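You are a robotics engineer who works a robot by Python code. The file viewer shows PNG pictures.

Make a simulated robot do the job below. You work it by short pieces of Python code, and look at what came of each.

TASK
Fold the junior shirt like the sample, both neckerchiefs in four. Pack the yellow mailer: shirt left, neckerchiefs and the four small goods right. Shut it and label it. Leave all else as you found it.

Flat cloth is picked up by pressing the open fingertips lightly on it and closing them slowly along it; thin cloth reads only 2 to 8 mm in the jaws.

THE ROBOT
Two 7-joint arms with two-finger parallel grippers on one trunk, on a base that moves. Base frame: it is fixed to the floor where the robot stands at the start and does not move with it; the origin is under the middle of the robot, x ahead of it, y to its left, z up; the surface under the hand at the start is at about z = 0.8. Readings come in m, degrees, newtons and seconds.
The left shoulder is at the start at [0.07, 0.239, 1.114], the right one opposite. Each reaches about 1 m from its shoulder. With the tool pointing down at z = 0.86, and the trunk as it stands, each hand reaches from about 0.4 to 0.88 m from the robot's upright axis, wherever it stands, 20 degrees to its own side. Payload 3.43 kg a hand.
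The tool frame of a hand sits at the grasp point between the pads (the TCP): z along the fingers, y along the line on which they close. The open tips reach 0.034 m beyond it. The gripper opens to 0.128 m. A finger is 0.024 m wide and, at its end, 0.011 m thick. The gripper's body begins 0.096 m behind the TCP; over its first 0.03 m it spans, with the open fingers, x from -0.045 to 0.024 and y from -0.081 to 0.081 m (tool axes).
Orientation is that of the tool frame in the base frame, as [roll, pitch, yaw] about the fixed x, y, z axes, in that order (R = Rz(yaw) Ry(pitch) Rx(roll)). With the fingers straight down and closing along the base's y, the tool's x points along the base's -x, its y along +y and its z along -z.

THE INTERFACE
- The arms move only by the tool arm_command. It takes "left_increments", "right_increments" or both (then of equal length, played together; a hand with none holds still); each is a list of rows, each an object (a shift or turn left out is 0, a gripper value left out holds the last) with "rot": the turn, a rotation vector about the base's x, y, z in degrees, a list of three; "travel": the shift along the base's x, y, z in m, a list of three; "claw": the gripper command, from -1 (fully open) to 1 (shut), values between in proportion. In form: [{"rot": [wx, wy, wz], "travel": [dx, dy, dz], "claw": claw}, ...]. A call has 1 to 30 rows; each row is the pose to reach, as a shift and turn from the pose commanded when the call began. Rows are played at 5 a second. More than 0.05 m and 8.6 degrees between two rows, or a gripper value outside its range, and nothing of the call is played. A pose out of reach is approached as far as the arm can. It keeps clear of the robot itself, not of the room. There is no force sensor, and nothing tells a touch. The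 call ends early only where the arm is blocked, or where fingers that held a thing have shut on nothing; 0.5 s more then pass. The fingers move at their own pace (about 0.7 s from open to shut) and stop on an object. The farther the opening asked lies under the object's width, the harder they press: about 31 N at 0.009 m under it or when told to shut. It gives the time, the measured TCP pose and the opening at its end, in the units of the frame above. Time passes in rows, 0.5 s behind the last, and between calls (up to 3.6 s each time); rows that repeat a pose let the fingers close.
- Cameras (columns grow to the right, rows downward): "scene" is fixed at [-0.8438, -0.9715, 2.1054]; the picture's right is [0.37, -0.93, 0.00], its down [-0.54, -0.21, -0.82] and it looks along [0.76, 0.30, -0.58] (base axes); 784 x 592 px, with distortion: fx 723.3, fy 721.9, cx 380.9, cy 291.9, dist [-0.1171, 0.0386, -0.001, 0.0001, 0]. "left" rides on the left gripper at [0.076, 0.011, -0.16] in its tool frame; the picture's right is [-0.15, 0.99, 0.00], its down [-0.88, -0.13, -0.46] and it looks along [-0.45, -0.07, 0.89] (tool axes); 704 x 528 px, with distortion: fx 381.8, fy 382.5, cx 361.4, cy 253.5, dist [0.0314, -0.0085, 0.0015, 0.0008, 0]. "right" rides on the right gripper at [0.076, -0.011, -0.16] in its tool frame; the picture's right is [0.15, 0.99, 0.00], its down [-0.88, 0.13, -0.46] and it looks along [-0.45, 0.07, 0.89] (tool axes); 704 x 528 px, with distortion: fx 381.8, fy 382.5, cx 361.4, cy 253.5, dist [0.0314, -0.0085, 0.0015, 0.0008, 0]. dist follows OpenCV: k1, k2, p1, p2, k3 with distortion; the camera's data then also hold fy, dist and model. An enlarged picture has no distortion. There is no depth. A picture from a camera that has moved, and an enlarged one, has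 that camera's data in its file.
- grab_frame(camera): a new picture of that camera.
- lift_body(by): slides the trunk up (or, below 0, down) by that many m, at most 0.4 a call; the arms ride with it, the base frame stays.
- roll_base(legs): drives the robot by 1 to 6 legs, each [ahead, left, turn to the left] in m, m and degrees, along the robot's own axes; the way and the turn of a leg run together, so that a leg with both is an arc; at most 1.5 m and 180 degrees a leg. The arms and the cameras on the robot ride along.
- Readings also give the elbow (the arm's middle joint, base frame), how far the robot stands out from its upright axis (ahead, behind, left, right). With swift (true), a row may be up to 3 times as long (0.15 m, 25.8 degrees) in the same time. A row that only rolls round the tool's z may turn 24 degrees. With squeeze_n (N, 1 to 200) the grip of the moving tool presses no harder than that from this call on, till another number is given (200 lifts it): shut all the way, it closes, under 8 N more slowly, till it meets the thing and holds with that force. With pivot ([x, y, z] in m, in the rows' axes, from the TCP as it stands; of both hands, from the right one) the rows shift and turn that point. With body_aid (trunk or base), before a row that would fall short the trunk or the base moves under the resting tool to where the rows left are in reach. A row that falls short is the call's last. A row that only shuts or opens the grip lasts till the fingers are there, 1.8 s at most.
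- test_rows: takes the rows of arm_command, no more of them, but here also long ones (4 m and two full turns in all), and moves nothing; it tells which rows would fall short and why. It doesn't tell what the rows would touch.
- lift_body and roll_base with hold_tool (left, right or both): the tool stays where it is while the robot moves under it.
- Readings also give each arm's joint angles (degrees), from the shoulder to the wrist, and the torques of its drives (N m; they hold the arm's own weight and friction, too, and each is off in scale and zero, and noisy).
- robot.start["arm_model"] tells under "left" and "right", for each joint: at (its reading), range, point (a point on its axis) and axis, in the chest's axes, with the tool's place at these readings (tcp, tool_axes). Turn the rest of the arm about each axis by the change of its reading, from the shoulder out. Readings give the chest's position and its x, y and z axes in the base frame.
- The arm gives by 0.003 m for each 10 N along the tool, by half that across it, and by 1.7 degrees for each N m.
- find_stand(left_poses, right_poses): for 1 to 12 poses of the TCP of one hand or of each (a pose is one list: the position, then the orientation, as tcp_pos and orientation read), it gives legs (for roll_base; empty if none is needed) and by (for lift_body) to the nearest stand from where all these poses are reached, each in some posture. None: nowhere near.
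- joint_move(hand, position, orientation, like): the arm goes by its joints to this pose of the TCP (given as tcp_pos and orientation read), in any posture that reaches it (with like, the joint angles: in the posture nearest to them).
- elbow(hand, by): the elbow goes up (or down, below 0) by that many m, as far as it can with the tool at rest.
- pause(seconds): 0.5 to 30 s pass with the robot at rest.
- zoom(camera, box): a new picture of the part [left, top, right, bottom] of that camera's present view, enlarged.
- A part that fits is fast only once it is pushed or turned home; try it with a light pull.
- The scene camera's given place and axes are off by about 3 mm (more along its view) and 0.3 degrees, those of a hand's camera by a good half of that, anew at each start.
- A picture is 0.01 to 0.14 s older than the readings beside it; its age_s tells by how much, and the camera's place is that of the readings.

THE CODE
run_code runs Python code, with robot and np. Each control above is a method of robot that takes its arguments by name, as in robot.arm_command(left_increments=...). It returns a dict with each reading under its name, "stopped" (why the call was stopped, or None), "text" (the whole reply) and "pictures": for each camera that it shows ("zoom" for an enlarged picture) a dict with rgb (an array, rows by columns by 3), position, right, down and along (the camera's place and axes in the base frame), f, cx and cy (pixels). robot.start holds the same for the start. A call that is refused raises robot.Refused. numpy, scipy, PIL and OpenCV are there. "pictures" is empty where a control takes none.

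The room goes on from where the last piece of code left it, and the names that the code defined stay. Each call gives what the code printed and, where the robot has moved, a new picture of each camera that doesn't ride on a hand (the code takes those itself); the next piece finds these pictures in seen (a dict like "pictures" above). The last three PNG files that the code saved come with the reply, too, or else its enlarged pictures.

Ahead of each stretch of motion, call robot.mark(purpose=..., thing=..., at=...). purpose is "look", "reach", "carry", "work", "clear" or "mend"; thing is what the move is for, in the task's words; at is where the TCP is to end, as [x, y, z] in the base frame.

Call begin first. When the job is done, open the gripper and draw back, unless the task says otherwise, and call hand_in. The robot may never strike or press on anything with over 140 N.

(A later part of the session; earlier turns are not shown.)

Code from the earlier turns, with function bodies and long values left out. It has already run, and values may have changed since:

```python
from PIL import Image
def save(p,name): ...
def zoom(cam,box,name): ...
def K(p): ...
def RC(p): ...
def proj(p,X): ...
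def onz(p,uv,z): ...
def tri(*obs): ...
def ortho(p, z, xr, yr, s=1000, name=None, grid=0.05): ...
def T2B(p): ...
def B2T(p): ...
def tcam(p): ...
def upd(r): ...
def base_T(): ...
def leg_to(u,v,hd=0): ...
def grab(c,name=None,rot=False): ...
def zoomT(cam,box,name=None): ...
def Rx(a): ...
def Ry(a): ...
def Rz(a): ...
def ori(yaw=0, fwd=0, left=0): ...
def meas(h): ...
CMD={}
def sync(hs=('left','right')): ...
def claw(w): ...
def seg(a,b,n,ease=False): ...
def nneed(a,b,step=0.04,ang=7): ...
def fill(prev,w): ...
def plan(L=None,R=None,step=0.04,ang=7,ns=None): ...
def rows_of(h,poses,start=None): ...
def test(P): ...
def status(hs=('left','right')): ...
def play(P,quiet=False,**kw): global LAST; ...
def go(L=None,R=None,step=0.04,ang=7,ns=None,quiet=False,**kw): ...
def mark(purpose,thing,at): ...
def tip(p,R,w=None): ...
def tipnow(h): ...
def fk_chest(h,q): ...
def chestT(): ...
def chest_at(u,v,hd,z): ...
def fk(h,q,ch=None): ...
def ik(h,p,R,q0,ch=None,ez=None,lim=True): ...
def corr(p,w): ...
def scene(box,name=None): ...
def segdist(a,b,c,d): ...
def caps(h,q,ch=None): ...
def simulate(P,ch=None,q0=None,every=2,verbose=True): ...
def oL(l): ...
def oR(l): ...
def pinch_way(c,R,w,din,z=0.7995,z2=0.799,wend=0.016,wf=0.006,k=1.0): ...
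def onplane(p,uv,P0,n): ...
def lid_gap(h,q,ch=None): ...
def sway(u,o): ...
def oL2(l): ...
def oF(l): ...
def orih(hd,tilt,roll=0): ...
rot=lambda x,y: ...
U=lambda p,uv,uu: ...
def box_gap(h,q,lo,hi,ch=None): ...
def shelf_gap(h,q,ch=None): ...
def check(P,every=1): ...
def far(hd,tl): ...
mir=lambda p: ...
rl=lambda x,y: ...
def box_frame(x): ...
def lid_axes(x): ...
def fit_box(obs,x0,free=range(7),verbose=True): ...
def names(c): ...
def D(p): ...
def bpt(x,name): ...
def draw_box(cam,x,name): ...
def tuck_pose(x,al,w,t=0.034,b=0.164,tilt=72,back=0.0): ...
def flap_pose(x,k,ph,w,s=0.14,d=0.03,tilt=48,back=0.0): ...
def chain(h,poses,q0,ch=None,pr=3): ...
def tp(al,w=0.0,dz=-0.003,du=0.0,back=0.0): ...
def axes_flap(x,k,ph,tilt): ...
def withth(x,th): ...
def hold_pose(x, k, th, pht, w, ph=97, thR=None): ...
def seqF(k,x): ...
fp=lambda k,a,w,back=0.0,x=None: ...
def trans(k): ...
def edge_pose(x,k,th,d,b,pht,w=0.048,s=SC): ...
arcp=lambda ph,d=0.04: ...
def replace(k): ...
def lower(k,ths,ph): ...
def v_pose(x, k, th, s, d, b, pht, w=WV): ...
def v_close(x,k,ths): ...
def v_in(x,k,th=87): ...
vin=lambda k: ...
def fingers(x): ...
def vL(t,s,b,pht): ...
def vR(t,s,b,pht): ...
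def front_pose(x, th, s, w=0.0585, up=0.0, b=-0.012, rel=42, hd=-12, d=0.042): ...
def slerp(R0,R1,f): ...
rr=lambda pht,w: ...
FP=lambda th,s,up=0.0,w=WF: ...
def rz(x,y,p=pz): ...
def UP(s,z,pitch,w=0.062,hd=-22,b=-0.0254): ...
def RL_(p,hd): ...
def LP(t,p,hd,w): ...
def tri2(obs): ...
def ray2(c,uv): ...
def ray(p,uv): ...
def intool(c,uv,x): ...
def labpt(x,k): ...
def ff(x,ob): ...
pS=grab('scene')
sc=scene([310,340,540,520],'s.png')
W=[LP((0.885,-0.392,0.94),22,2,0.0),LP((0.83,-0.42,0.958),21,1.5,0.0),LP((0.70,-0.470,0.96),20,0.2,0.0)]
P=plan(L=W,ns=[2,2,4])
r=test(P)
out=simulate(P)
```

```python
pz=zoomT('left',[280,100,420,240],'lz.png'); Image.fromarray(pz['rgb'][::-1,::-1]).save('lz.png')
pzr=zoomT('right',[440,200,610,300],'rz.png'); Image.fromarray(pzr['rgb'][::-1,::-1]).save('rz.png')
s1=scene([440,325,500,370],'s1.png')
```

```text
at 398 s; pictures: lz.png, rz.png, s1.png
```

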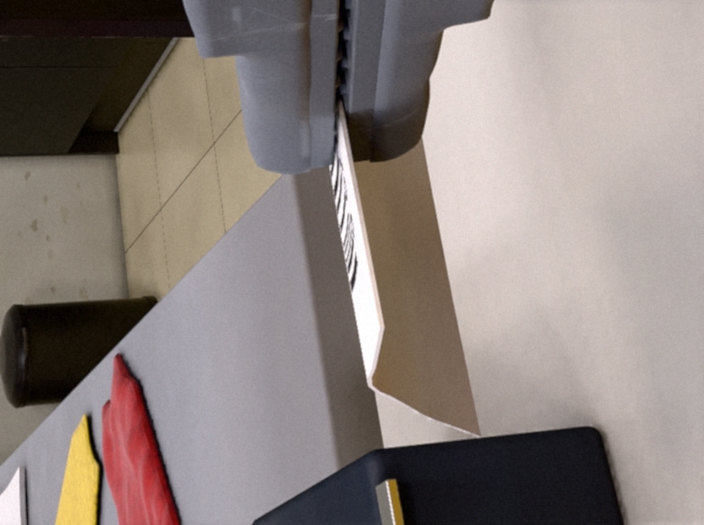

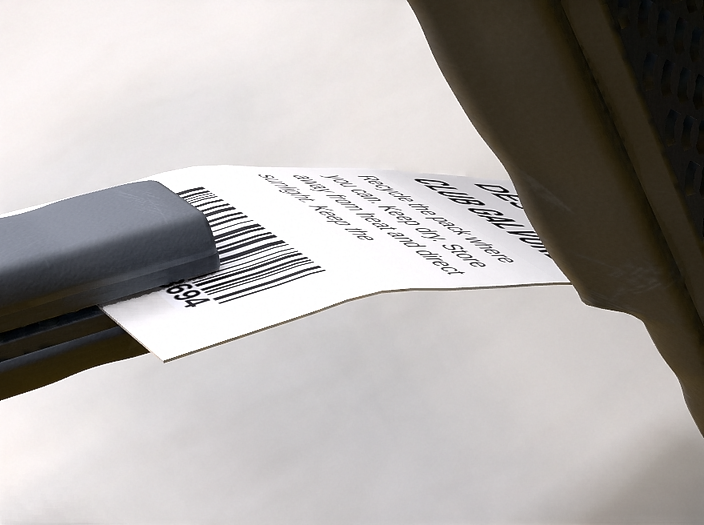

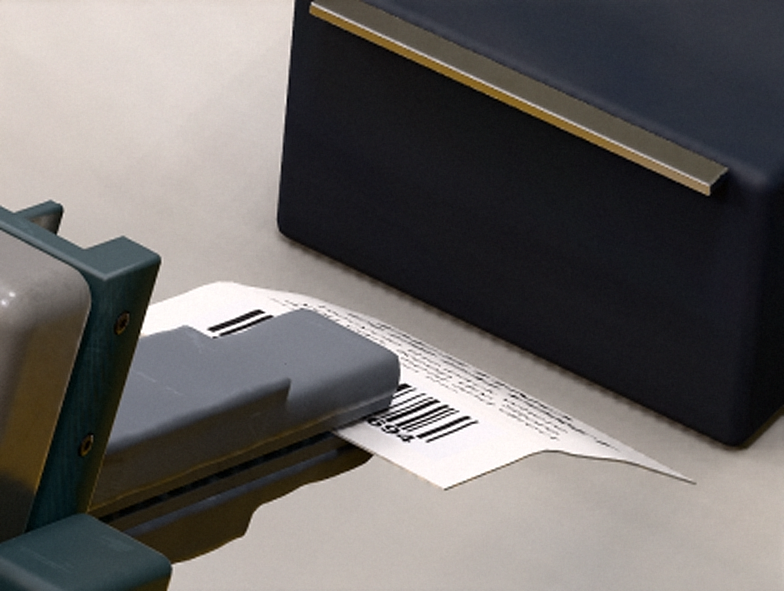

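```python
vR=-0.470-0.038; vL=-0.470+0.038
print('FR',tri((s1,(445,489)),(pzr,rz(164,361,pzr))))
for xy in [(445,489),(548,450),(625,459),(696,483)]: print('R edge S',onplane(s1,xy,[0,vR,0],[0,1,0]))
for xy in [(164,361),(375,292),(560,284)]: print('R edge R',onplane(pzr,rz(*xy,pzr),[0,vR,0],[0,1,0]))
for xy in [(382,325),(371,385),(425,415),(479,435)]: print('L edge',onplane(pz,rz(*xy,pz),[0,vL,0],[0,1,0]))
```

```text
FR (array([ 0.6827, -0.506 ,  0.9625]), [0.5008398648525163, 0.6887228122827408])
R edge S [ 0.6793 -0.508   0.9657]
R edge S [ 0.7154 -0.508   0.9518]
R edge S [ 0.7449 -0.508   0.9304]
R edge S [ 0.7737 -0.508   0.9055]
R edge R [ 0.6826 -0.508   0.9639]
R edge R [ 0.7172 -0.508   0.9511]
R edge R [ 0.7488 -0.508   0.9272]
L edge [ 0.6843 -0.432   0.962 ]
L edge [ 0.7225 -0.432   0.9476]
L edge [ 0.7542 -0.432   0.9241]
L edge [ 0.7844 -0.432   0.8985]
at 398 s; pictures: none, as the robot has not moved
```

```python
mark('carry','label',CMD['left'][0]+[-0.24,0,0])
r=upd(robot.roll_base(legs=[[-0.24,0,0]])); print(r['stopped'], base_T()); sync(); status()
print(CMD['left'][2],CMD['right'][2])
pl=grab('left','l.png',True); pr=grab('right','r.png',True)
sc=scene([310,340,540,520],'s.png')
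```

```text
None [-0.2061 -0.4846  0.7   ]
left tcp [ 0.431  -0.4722  0.971 ] err mm [0. 0. 0.] rot err [0. 0. 0.] w 0.0004 q [82.0, 17.5, -89.4, 126.1, 13.1, -108.0, 3.4] tq [16.83, -0.5, 9.5, 1.94, -1.65, 0.13, -0.07]
right tcp [ 0.5005 -0.6639  1.006 ] err mm [0. 0. 0.] rot err [0. 0. 0.] w 0.0599 q [98.1, 40.8, -83.6, 87.8, -77.5, 78.6, -161.8] tq [27.07, -1.85, 9.56, -0.26, 0.31, -0.44, -0.02]
t 400.3 chest z 1.0999
0.0 0.06
at 400 s; pictures: scene, l.png, r.png, s.png
```

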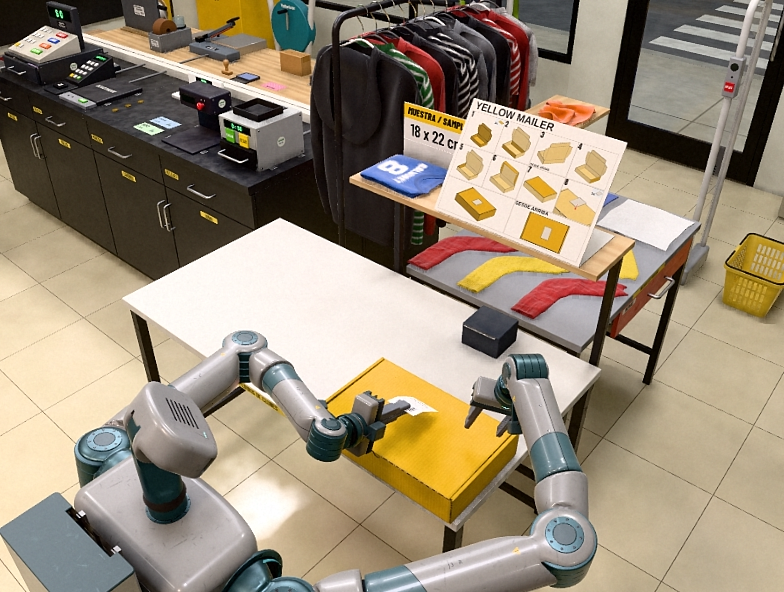

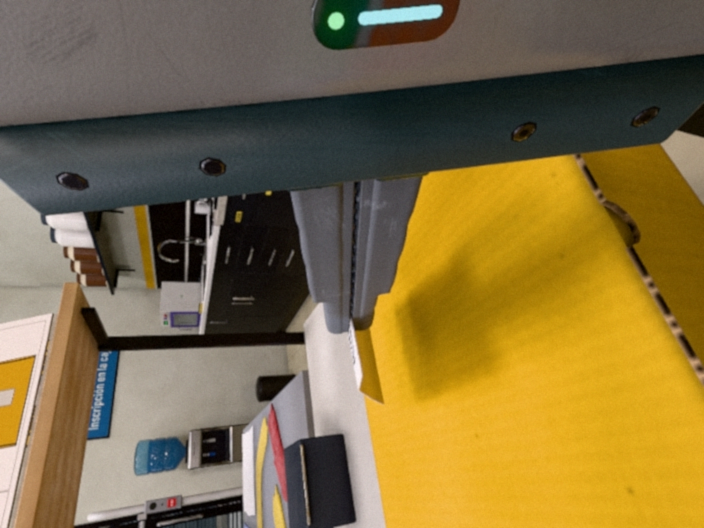

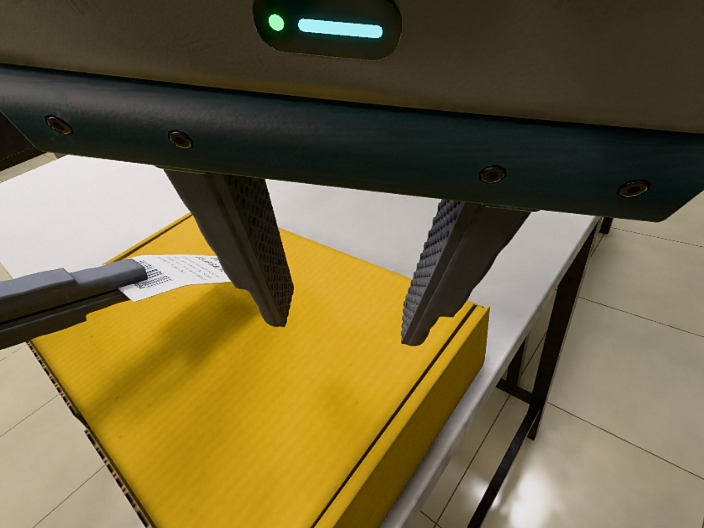

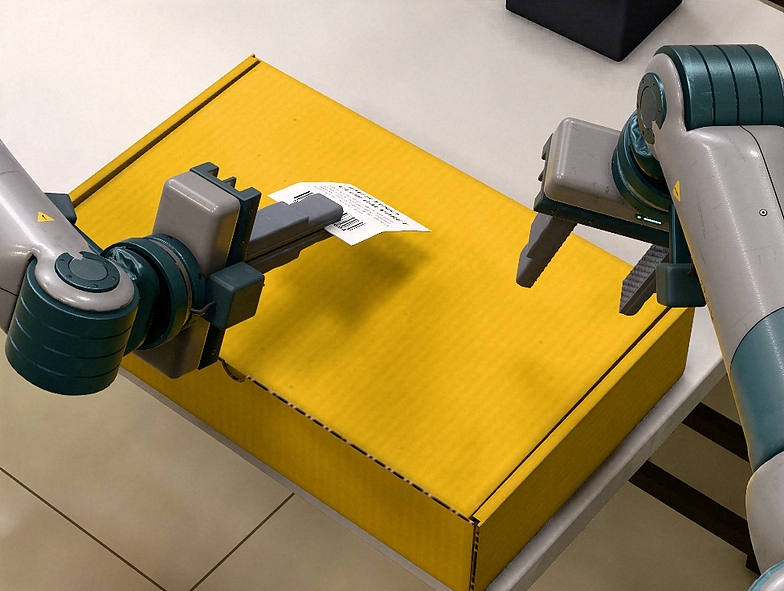

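```python
print('L',[onz(pl,rl(*xy),0.88) for xy in [(580,155),(603,200),(633,247),(700,372)]],[onz(pl,rl(*xy),0.881) for xy in [(366,400),(384,527)]])
print('R',[onz(pr,rl(*xy),0.881) for xy in [(190,214),(489,308),(30,342),(140,520)]])
print('S',[onz(sc,xy,0.881) for xy in [(253,55),(696,300),(478,524),(235,368)]])
WL=[LP((0.475,-0.471,0.944),19.5,0.2,0.0),LP((0.473,-0.471,0.934),19,0.2,0.0),LP((0.465,-0.471,0.915),17,0.2,0.0),LP((0.460,-0.471,0.8975),15,0.2,0.0)]
WR=[tip((0.52,-0.60,0.975),ori(22,7,15),0.05),tip((0.535,-0.55,0.965),ori(12,4,8),0.04),tip((0.538,-0.495,0.945),ori(4,2,3),0.032),tip((0.536,-0.471,0.915),ori(0,0,0),0.03)]
P=plan(L=WL,R=WR,ns=[2,2,2,2]); r=test(P); out=simulate(P)
```

```text
L [array([ 0.3613, -0.5033,  0.88  ]), array([ 0.3621, -0.4793,  0.88  ]), array([ 0.3612, -0.4561,  0.88  ]), array([ 0.3626, -0.4088,  0.88  ])] [array([ 0.6175, -0.4494,  0.881 ]), array([ 0.6241, -0.3512,  0.881 ])]
R [array([ 0.592 , -0.2769,  0.881 ]), array([ 0.63 , -0.684,  0.881]), array([ 0.3689, -0.3344,  0.881 ]), array([ 0.3657, -0.5848,  0.881 ])]
S [array([ 0.6277, -0.2624,  0.881 ]), array([ 0.6275, -0.6799,  0.881 ]), array([ 0.3652, -0.6767,  0.881 ]), array([ 0.3639, -0.4699,  0.881 ])]
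every row is in reach
1 gap 0.107 ('fing', 'fing') [0, 0] [  81.   18.  -91.  123.   10. -105.    4.] [ 101.   30.  -87.   79.  -78.   84. -151.]
3 gap 0.072 ('fing', 'fing') [0, 0] [  80.   18.  -93.  123.    8. -105.    4.] [ 102.   18.  -91.   67.  -79.   88. -142.]
5 gap 0.051 ('fing', 'fing') [0, 0] [  78.   18.  -96.  124.    3. -105.    6.] [ 101.    8.  -93.   58.  -79.   91. -134.]
7 gap 0.046 ('fing', 'fing') [0, 0] [  76.   17.  -99.  124.   -2. -106.    8.] [  99.    3.  -95.   52.  -80.   92. -131.]
at 400 s; pictures: scene
```

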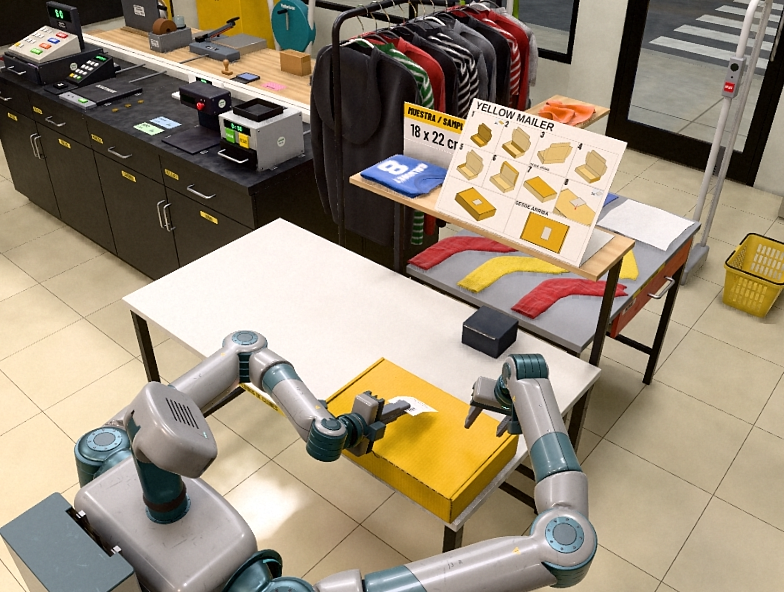

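```python
mark('carry','label',WL[-1][0]); play(P)
pl=grab('left','l.png',True); pr=grab('right','r.png',True)
s1=scene([360,370,470,455],'s1.png')
```

```text
left tcp [ 0.4263 -0.4696  0.9064] err mm [-0.9  1.5  0.1] rot err [-0.1 -0.   0.1] w 0.0004 q [75.7, 17.5, -98.0, 124.5, -2.1, -107.0, 7.0] tq [17.14, -1.17, 9.3, 2.96, -1.76, 0.08, -0.11]
right tcp [ 0.5361 -0.4695  0.9495] err mm [0.1 1.5 0.5] rot err [-0.3  0.1 -0.2] w 0.0311 q [99.4, 2.9, -94.3, 52.9, -80.5, 92.8, -129.4] tq [32.67, 1.5, 6.97, -1.58, -0.04, -0.04, -0.01]
t 402.4 chest z 1.1
at 402 s; pictures: scene, l.png, r.png, s1.png
```

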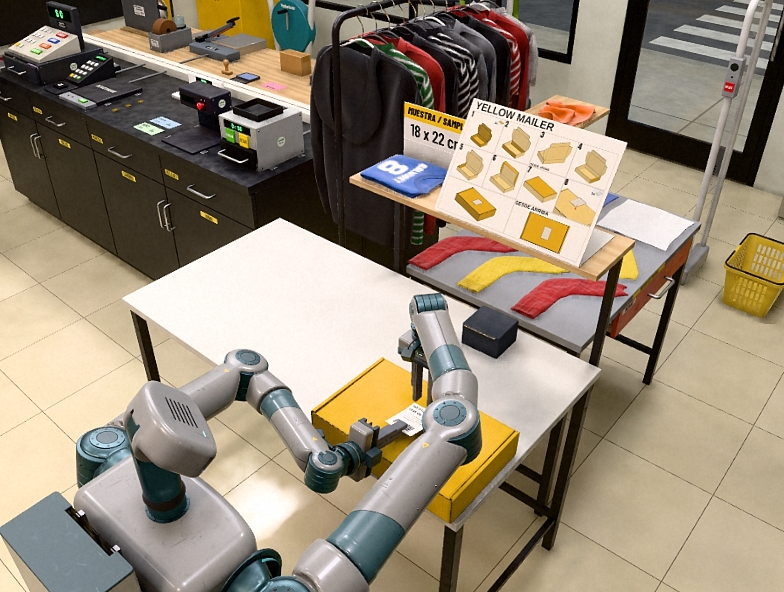

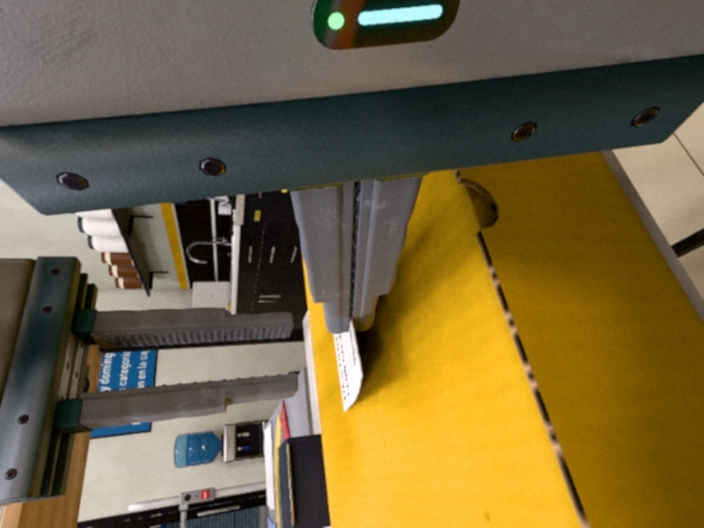

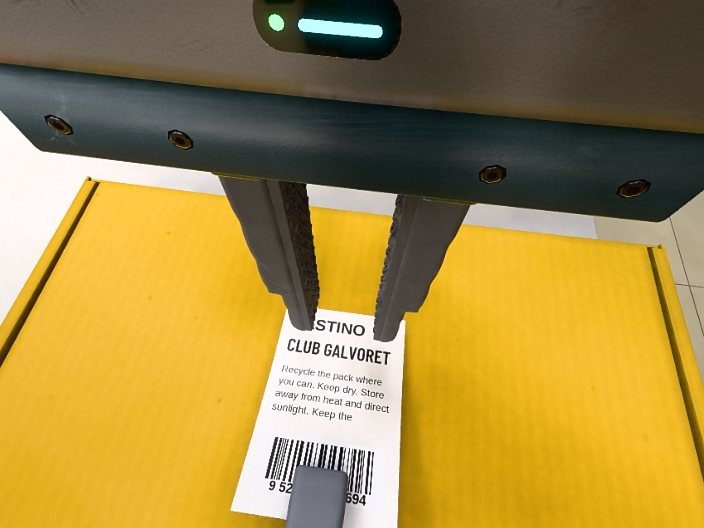

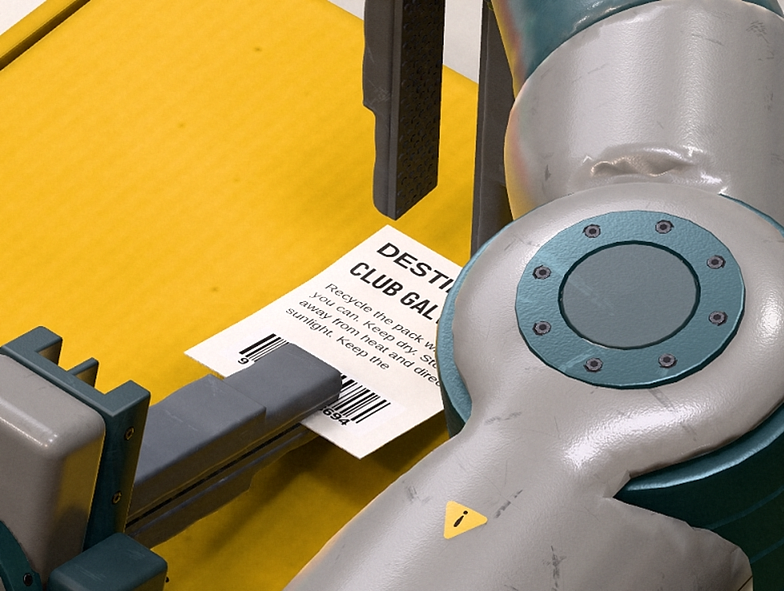

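```python
print('far',onz(pr,rl(286,308),0.880),onz(pr,rl(406,313),0.880),'back corners',onz(pr,rl(88,177),0.881),onz(pr,rl(664,246),0.881))
print(tri((pr,rl(286,308)),(s1,(387,225))),tri((pr,rl(286,308)),(pl,rl(345,411))),tri((pr,rl(231,511)),(s1,(184,353))))
W=[tip((0.535,-0.4705,0.888),ori(0,0,0),0.03),tip((0.535,-0.4705,0.8775),ori(0,0,0),0.03)]
mark('work','label',W[-1][0]); go(R=W,ns=[2,2])
pl=grab('left','l.png',True); pr=grab('right','r.png',True)
```

```text
far [ 0.5471 -0.4331  0.88  ] [ 0.5548 -0.5101  0.88  ] back corners [ 0.6292 -0.2641  0.881 ] [ 0.6298 -0.6828  0.881 ]
(array([ 0.5454, -0.4337,  0.8841]), [0.4301518958455522, 0.7103819124331083]) (array([ 0.5485, -0.4313,  0.8772]), [1.9160355635428588, 1.8471827388298327]) (array([ 0.4368, -0.4329,  0.9033]), [2.8454053594690434, 3.534335349654959])
right tcp [ 0.5345 -0.4688  0.9142] err mm [-0.5  1.7  2.7] rot err [-0.1  0.  -0.1] w 0.0307 q [96.8, 3.5, -95.1, 54.9, -82.0, 90.0, -128.3] tq [28.85, 0.47, 6.23, -0.48, -0.06, -0.21, 0.01]
t 403.6 chest z 1.1001
at 404 s; pictures: scene, l.png, r.png
```

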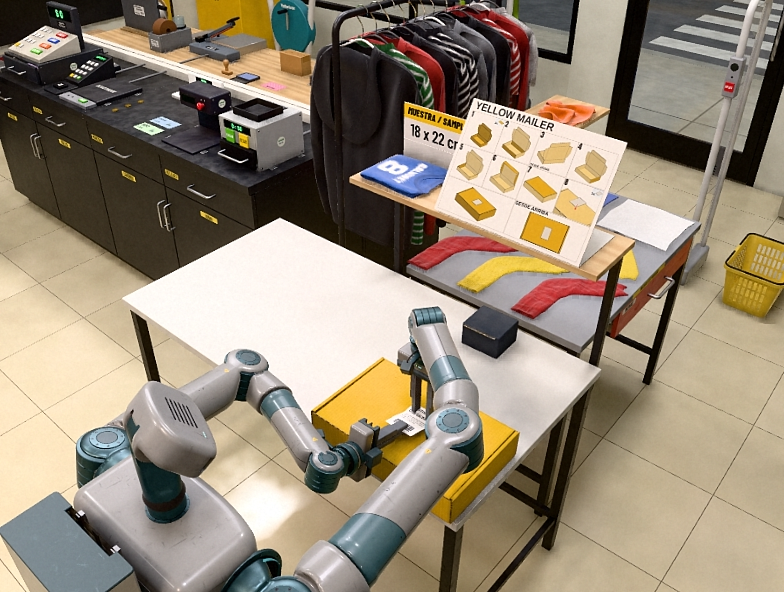

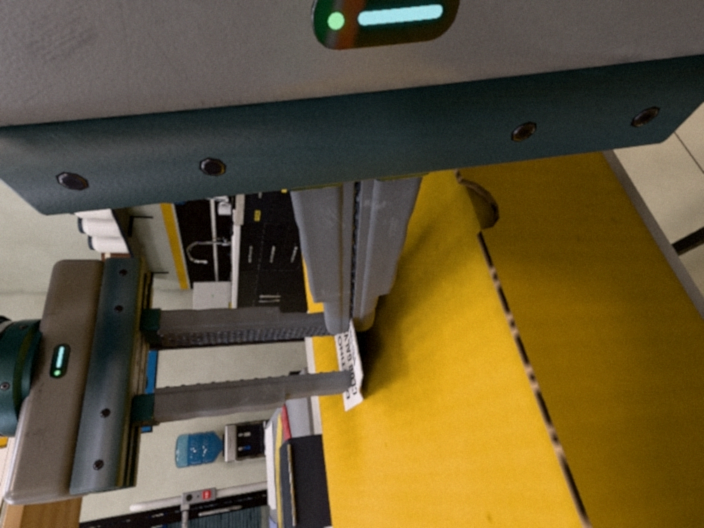

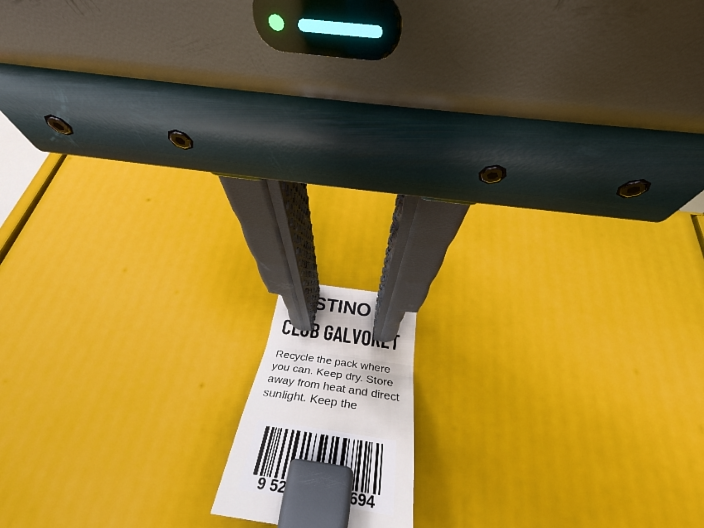

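```python
WL=[LP((0.459,-0.471,0.900),15,0.2,0.014),LP((0.428,-0.470,0.903),16,0,0.016),LP((0.42,-0.44,0.925),22,-3,0.03),LP((0.44,-0.26,0.99),38,-5,0.08)]
WR=[tip((0.535,-0.4705,0.8762),ori(0,0,0),0.03),(None,),(None,),(None,)]
P=plan(L=WL,R=WR,ns=[2,2,1,5]); r=test(P); out=simulate(P)
if 'every row' in r['text'] and min(o[1][0] for o in out)>0.02:
    mark('clear','label',WL[-1][0]); play(P)
    pr=grab('right','r.png',True); s1=scene([360,370,470,455],'s1.png')
```

```text
every row is in reach
1 gap 0.044 ('fing', 'fing') [0, 0] [  76.   17.  -98.  124.   -2. -106.    7.] [  96.    3.  -95.   53.  -82.   90. -130.]
3 gap 0.075 ('fing', 'fing') [0, 0] [  75.   17.  -98.  129.   -1. -111.    7.] [  96.    3.  -95.   53.  -82.   90. -130.]
5 gap 0.096 ('fing', 'fing') [0, 0] [  80.   29.  -89.  137.   17. -104.    2.] [  96.    3.  -95.   53.  -82.   90. -130.]
7 gap 0.101 ('fing', 'body') [0, 0] [ 85.  42. -83. 138.  32. -94.  -4.] [  96.    3.  -95.   53.  -82.   90. -130.]
9 gap 0.136 ('fing', 'body') [0, 0] [ 89.  53. -78. 134.  47. -85. -15.] [  96.    3.  -95.   53.  -82.   90. -130.]
left tcp [ 0.4123 -0.2572  1.0106] err mm [-1.   0.5 -0.3] rot err [-0.2 -0.1  0.1] w 0.0803 q [88.9, 53.1, -78.0, 135.0, 46.8, -84.9, -14.5] tq [13.61, -0.61, 9.07, 0.23, -1.57, 0.29, 0.0]
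right tcp [ 0.5345 -0.4687  0.9141] err mm [-0.5  1.8  3.9] rot err [-0.2  0.  -0.1] w 0.0307 q [96.5, 3.5, -95.2, 54.8, -82.1, 89.8, -128.4] tq [27.98, -0.57, 5.71, -1.45, -0.12, -0.63, -0.04]
t 406.9 chest z 1.1028
at 407 s; pictures: scene, r.png, s1.png
```

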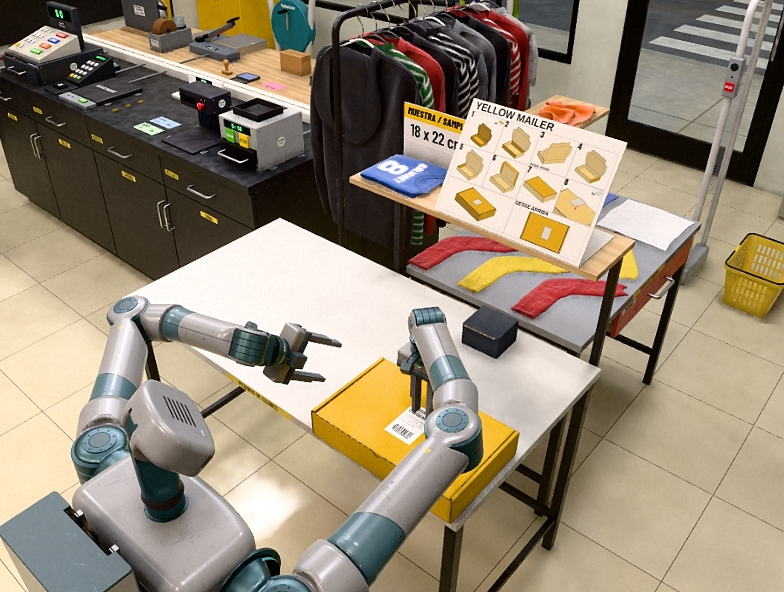

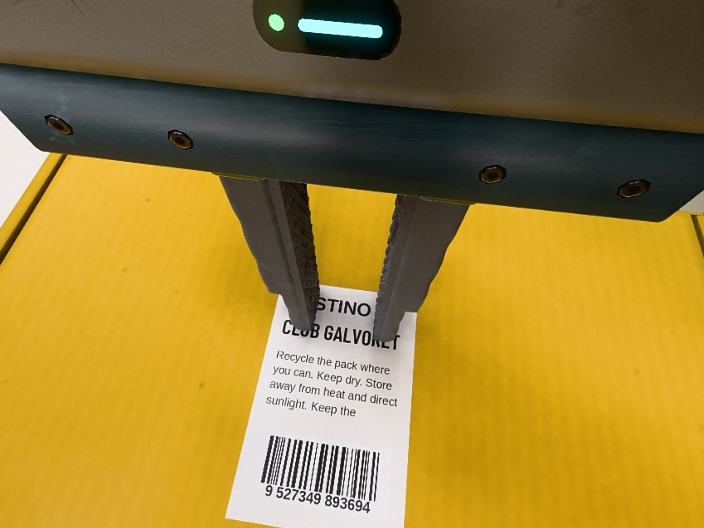

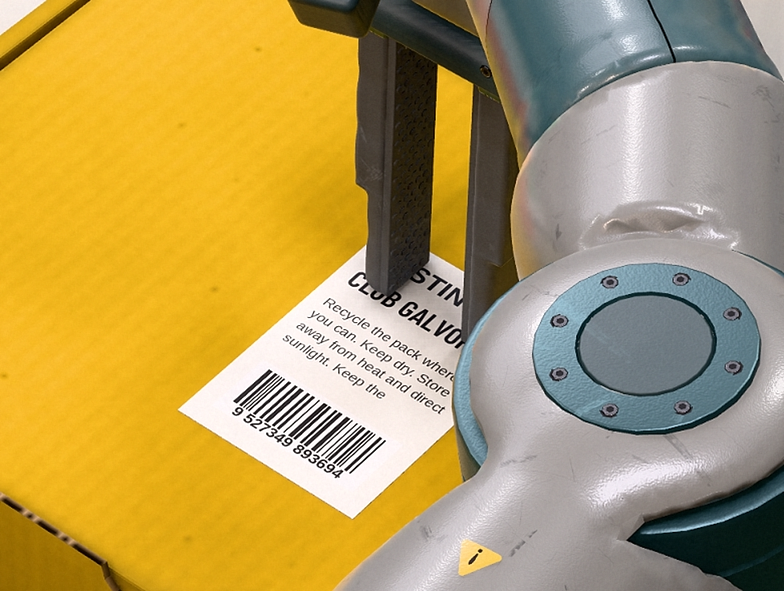

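```python
R0_=ori(0,0,0)
def pressrow(u,z): return [tip((u+0.02,-0.4715,0.888),R0_,0.03),tip((u,-0.4715,0.886),R0_,0.03),tip((u,-0.4715,z),R0_,0.03),(None,)]
W=[tip((0.534,-0.4705,0.884),R0_,0.03)]+pressrow(0.495,0.8755)
mark('work','label',W[-2][0]); go(R=W,ns=[1,1,1,2,2])
W=[tip((0.494,-0.4715,0.884),R0_,0.03)]+pressrow(0.457,0.875)
mark('work','label',W[-2][0]); go(R=W,ns=[1,1,1,2,2])
pr=grab('right','r.png',True); s1=scene([360,370,470,455],'s1.png')
```

```text
right tcp [ 0.4943 -0.4695  0.9133] err mm [-0.7  2.   3.8] rot err [-0.1 -0.2 -0.2] w 0.0307 q [98.0, 8.0, -96.2, 68.2, -81.1, 88.0, -119.8] tq [27.12, 0.51, 6.07, -1.14, 0.01, -0.08, -0.06]
t 408.5 chest z 1.1007
right tcp [ 0.4562 -0.4696  0.9126] err mm [-0.8  1.9  3.6] rot err [-0.1 -0.2 -0.2] w 0.0307 q [98.5, 10.9, -96.0, 78.2, -81.3, 87.4, -112.6] tq [26.37, -0.83, 7.1, -1.18, 0.07, -0.14, -0.1]
t 410.0 chest z 1.1007
at 410 s; pictures: scene, r.png, s1.png
```

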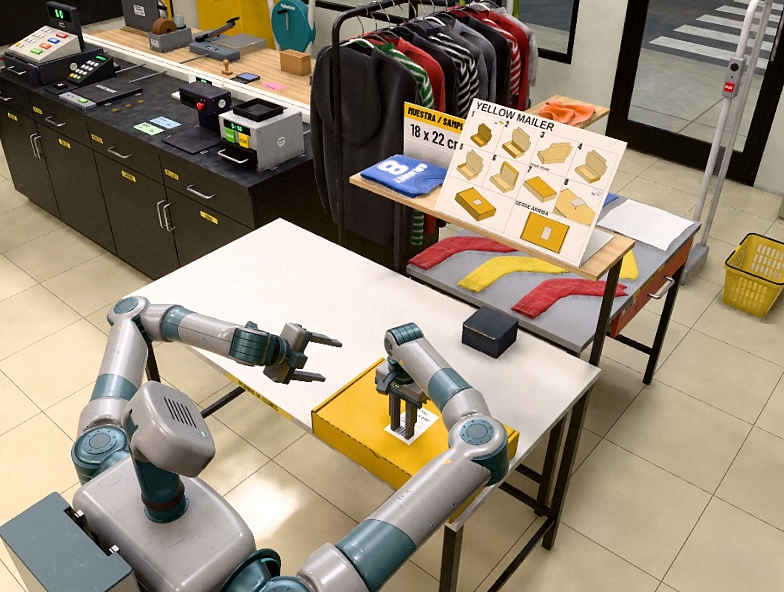

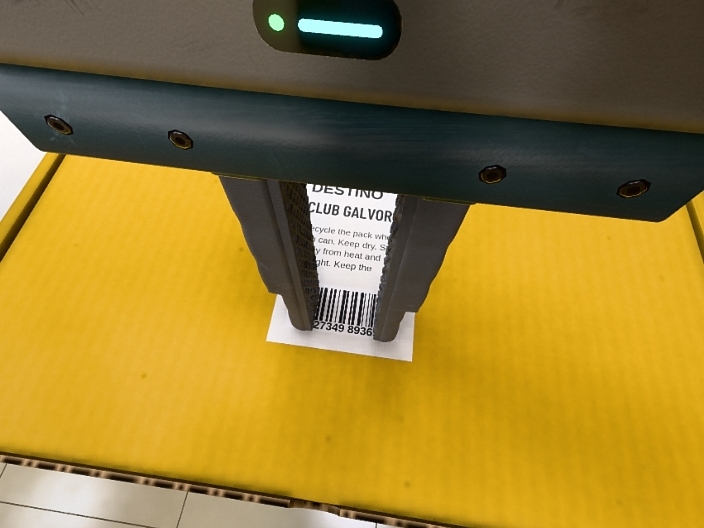

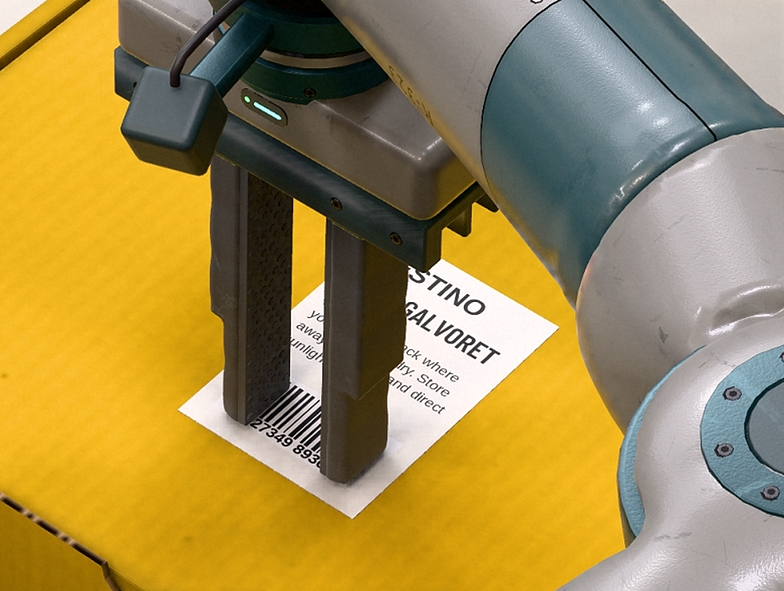

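```python
s0=scene([330,360,500,490],'s0.png')
W=[tip((0.457,-0.4715,0.8768),R0_,0.03),tip((0.469,-0.4715,0.8770),R0_,0.03)]
mark('work','label',W[-1][0]); go(R=W,ns=[1,3])
pr2=grab('right','r.png',True); s2=scene([330,360,500,490],'s2.png')
```

```text
right tcp [ 0.4673 -0.4691  0.913 ] err mm [-1.7  2.4  2. ] rot err [-0.2  0.1 -0.1] w 0.0307 q [98.3, 10.1, -95.9, 75.1, -81.1, 87.9, -114.9] tq [28.91, 0.39, 8.56, -2.16, -0.44, -0.24, -0.01]
t 411.2 chest z 1.1006
at 411 s; pictures: scene, s0.png, r.png, s2.png
```

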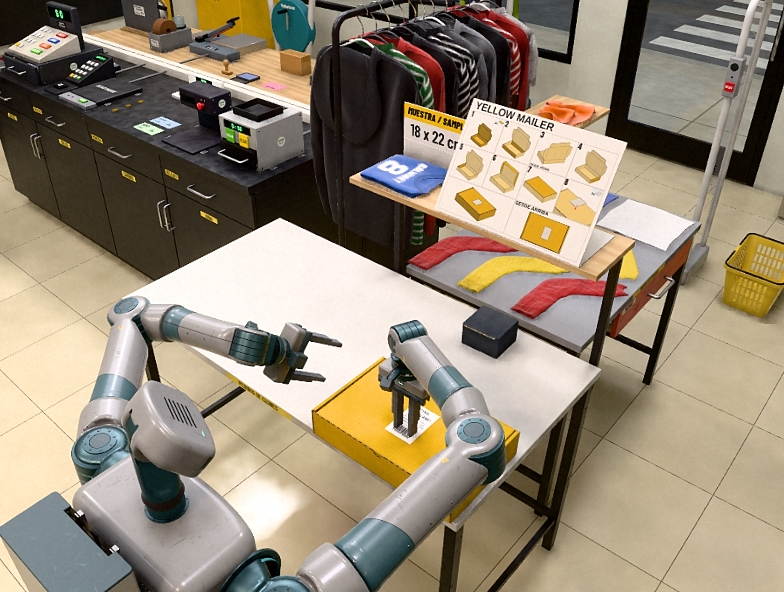

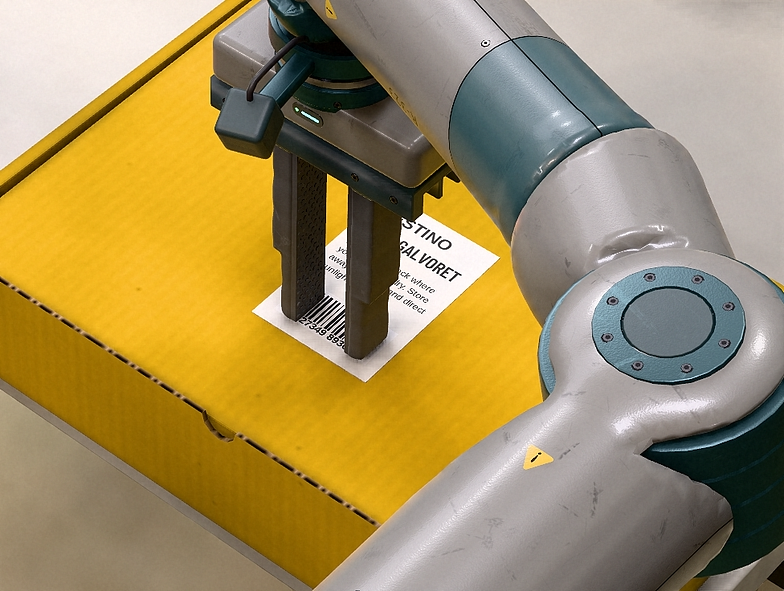

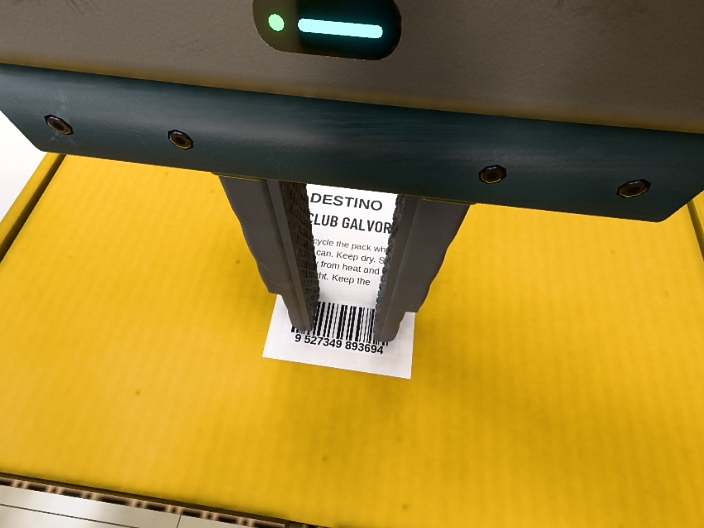

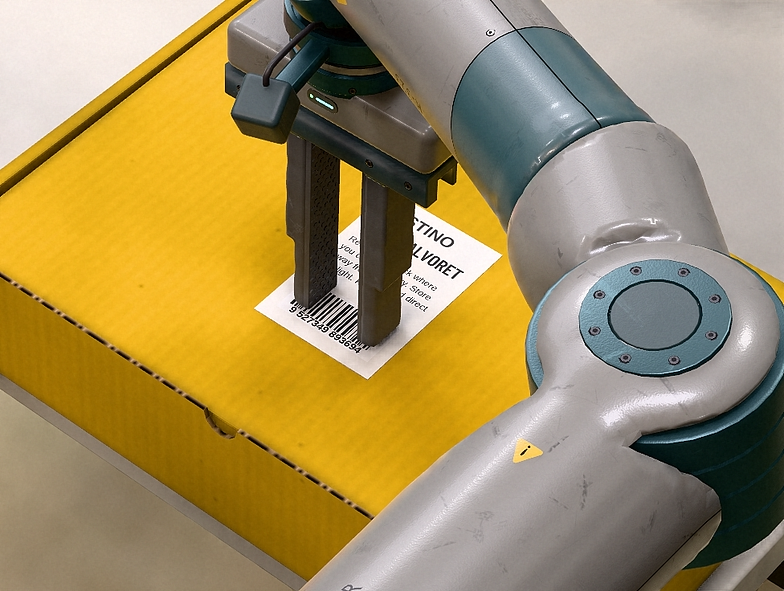

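```python
WR=[tip((0.462,-0.4715,0.898),R0_,0.04),tip((0.36,-0.475,0.905),R0_,0.09),tip((0.338,-0.477,0.89),R0_,0.10),tip((0.340,-0.477,0.848),R0_,0.10)]
P=plan(R=WR,ns=[1,3,1,2]); r=test(P); out=simulate(P)
WR2=[tip((0.362,-0.477,0.846),R0_,0.10),tip((0.51,-0.472,0.846),R0_,0.10),tip((0.533,-0.472,0.846),R0_,0.10)]
P2=plan(R=WR+WR2,ns=[1,3,1,2,2,6,2]); r2=test(P2); out2=simulate(P2,verbose=False); print(min(o[1][0] for o in out2))
if 'every row' in r2['text'] and min(o[1][0] for o in out2)>0.02:
    mark('reach','yellow mailer',WR[-1][0]); play(P)
    pr=grab('right','r.png',True)
    mark('carry','yellow mailer',WR2[-1][0]); go(R=WR2,ns=[2,6,2])
    pr2=grab('right','r2.png',True); sc=scene([330,290,570,490],'s.png')
```

```text
every row is in reach
1 gap 0.112 ('fing', 'body') [0] [ 89.  53. -78. 135.  47. -85. -15.] [ 100.   13.  -95.   84.  -80.   88. -109.]
3 gap 0.093 ('body', 'body') [0] [ 89.  53. -78. 135.  47. -85. -15.] [102.  16. -94.  98. -79.  87. -98.]
5 gap 0.099 ('body', 'body') [0] [ 89.  53. -78. 135.  47. -85. -15.] [ 99.  17. -96. 103. -82.  85. -94.]
6 gap 0.105 ('body', 'body') [0] [ 89.  53. -78. 135.  47. -85. -15.] [ 98.  17. -97. 103. -84.  83. -94.]
every row is in reach
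0.09334240433475097
right tcp [ 0.3397 -0.4771  0.8829] err mm [-0.3 -0.1  0.9] rot err [-0.2 -0.2 -0.1] w 0.0999 q [98.2, 16.6, -97.2, 104.1, -83.9, 83.6, -92.8] tq [27.16, 0.52, 9.68, -1.26, 0.03, 0.01, -0.11]
t 413.9 chest z 1.1
right tcp [ 0.5323 -0.4718  0.88  ] err mm [-0.7  0.2  0. ] rot err [-0.1  0.2 -0.1] w 0.0999 q [95.1, 4.4, -97.5, 56.6, -82.0, 86.8, -127.7] tq [33.1, 0.85, 7.08, -1.35, -0.37, -0.32, -0.04]
t 416.4 chest z 1.0993
at 416 s; pictures: scene, r.png, r2.png, s.png
```

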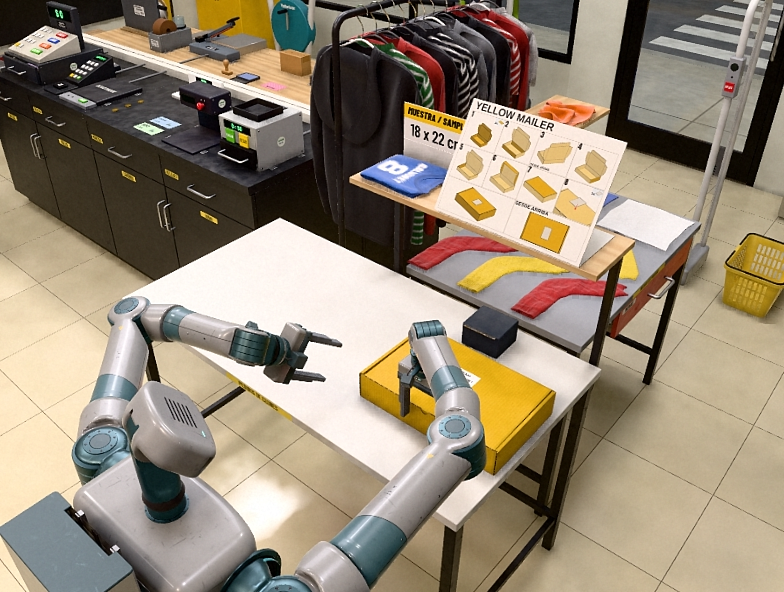

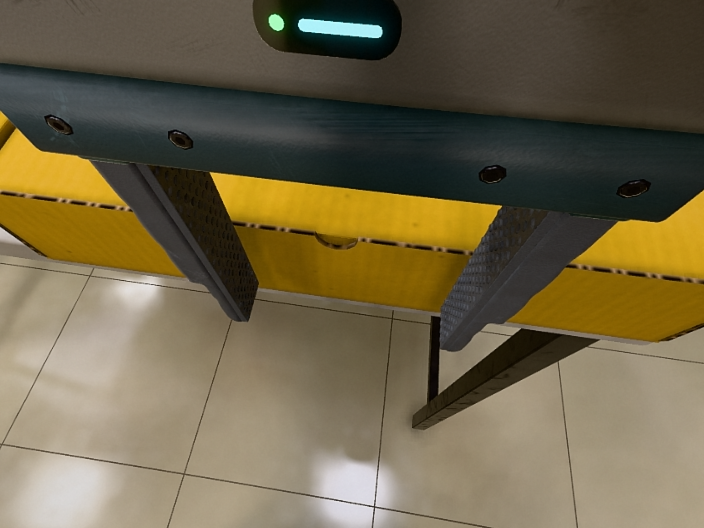

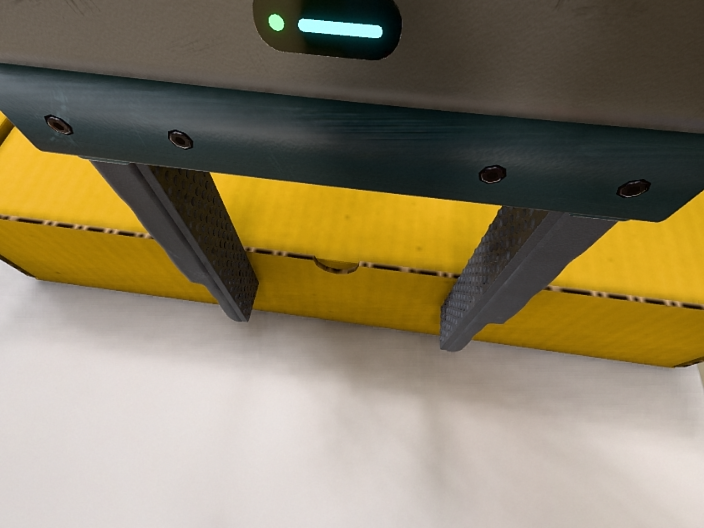

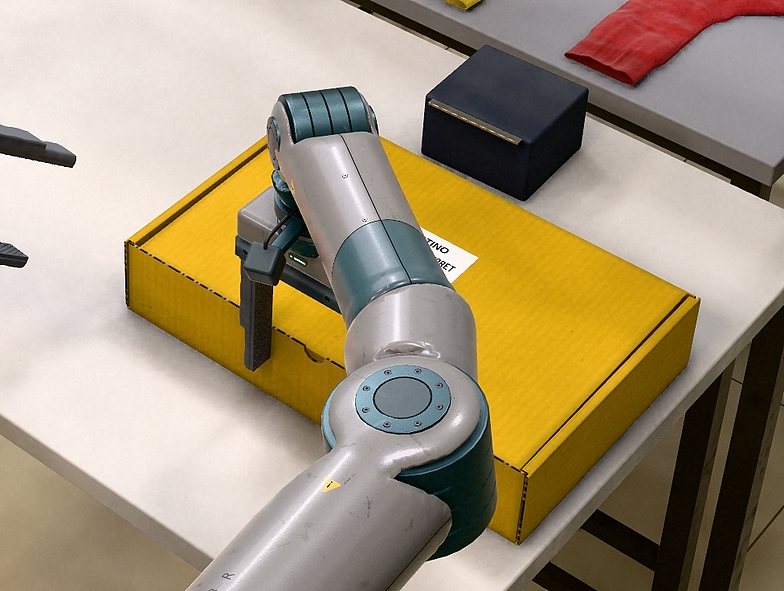

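```python
WR=[tip((0.505,-0.475,0.86),R0_,0.11),tip((0.42,-0.51,0.95),ori(0,8,0),0.128),tip((0.32,-0.55,1.0),ori(0,15,0),0.128)]
WL=[(None,None,0.09),LP((0.425,-0.23,1.005),42,-5,0.128),LP((0.41,-0.20,1.02),46,-5,0.128)]
P=plan(L=WL,R=WR,ns=[1,3,3]); r=test(P); out=simulate(P)
if 'every row' in r['text'] and min(o[1][0] for o in out)>0.03:
    mark('clear','yellow mailer',WR[-1][0]); play(P)
    pr=grab('right','r.png',True); pl=grab('left','l.png',True); sc=scene([330,290,570,490],'s.png')
```

```text
every row is in reach
1 gap 0.137 ('fing', 'body') [0, 0] [ 90.  54. -77. 134.  50. -85. -17.] [ 100.   12.  -97.   77.  -82.   87. -116.]
3 gap 0.155 ('body', 'body') [0, 0] [ 92.  57. -76. 133.  57. -85. -20.] [ 106.   19.  -95.   95.  -83.   87. -104.]
5 gap 0.189 ('body', 'body') [0, 0] [ 94.  59. -75. 132.  62. -85. -23.] [111.  25. -93. 112. -83.  88. -93.]
6 gap 0.215 ('body', 'body') [0, 0] [ 95.  60. -74. 132.  65. -85. -25.] [114.  28. -91. 120. -82.  89. -88.]
left tcp [ 0.386  -0.1979  1.0442] err mm [-0.5  0.  -0.3] rot err [-0.1  0.1 -0.1] w 0.1276 q [94.9, 60.9, -73.6, 132.4, 65.6, -85.1, -25.0] tq [12.43, -1.52, 8.99, -1.09, -1.3, 0.45, -0.05]
right tcp [ 0.3104 -0.5494  1.0331] err mm [-0.8  0.6  0.3] rot err [-0.2  0.1 -0.1] w 0.128 q [114.4, 27.4, -91.3, 120.2, -81.4, 88.7, -87.0] tq [23.67, -1.7, 8.94, -3.24, -0.19, 0.03, -0.03]
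t 419.1 chest z 1.1
at 419 s; pictures: scene, r.png, l.png, s.png
```

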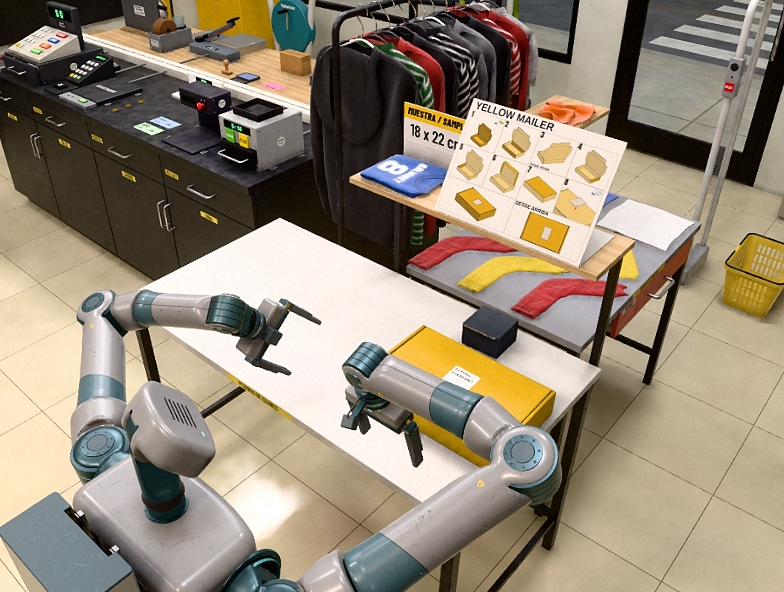

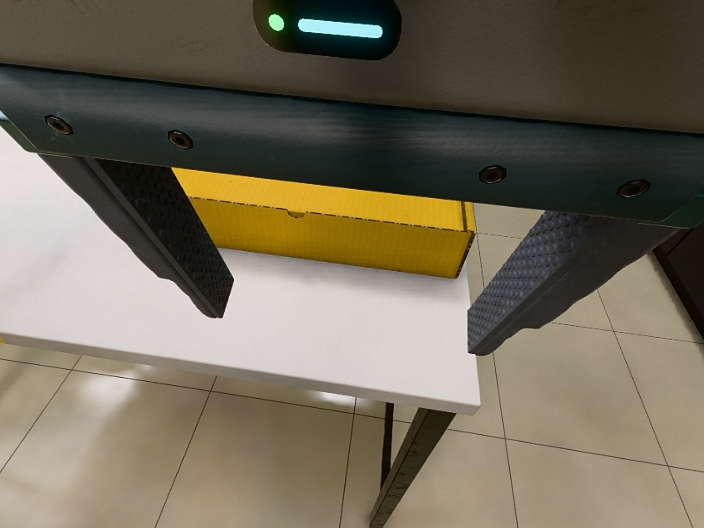

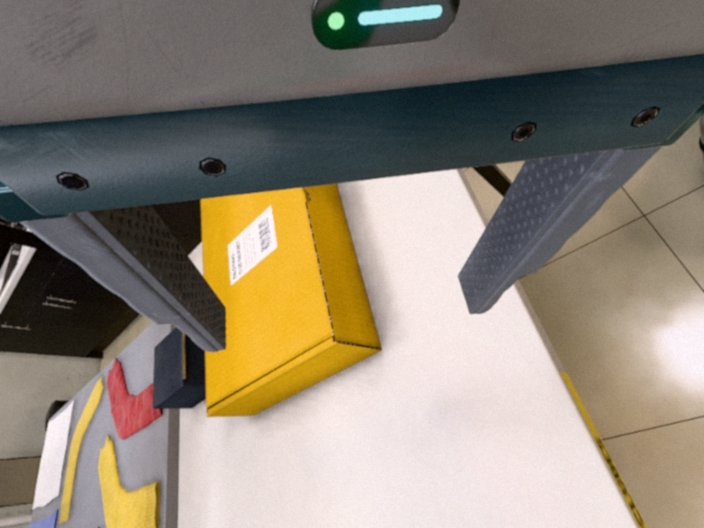

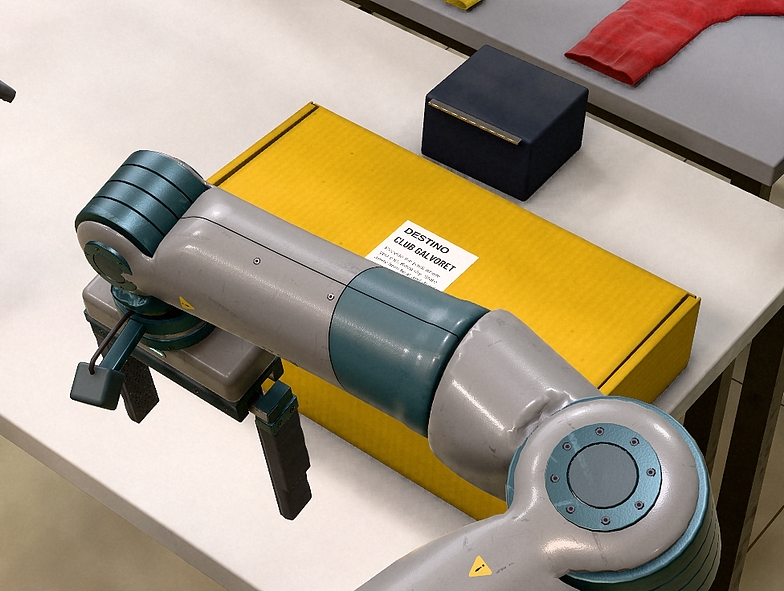

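```python
pz=zoomT('left',[300,90,540,350],'lz.png'); Image.fromarray(pz['rgb'][::-1,::-1]).save('lz.png')
pzr=zoomT('right',[210,230,550,370],'rz.png'); Image.fromarray(pzr['rgb'][::-1,::-1]).save('rz.png')
now=grab('scene'); a=robot.start['pictures']['scene']['rgb']; Image.fromarray(np.concatenate([a,now['rgb']],1)).save('cmp.png')
print('box corners',[np.round(onz(sc,xy,0.881),3) for xy in [(311,102),(700,298)]],'label far',[np.round(onz(sc,xy,0.881),3) for xy in [(406,220),(478,258)]])
```

```text
box corners [array([ 0.805, -0.26 ,  0.881]), array([ 0.804, -0.677,  0.881])] label far [array([ 0.725, -0.428,  0.881]), array([ 0.724, -0.505,  0.881])]
at 419 s; pictures: lz.png, rz.png, cmp.png
```

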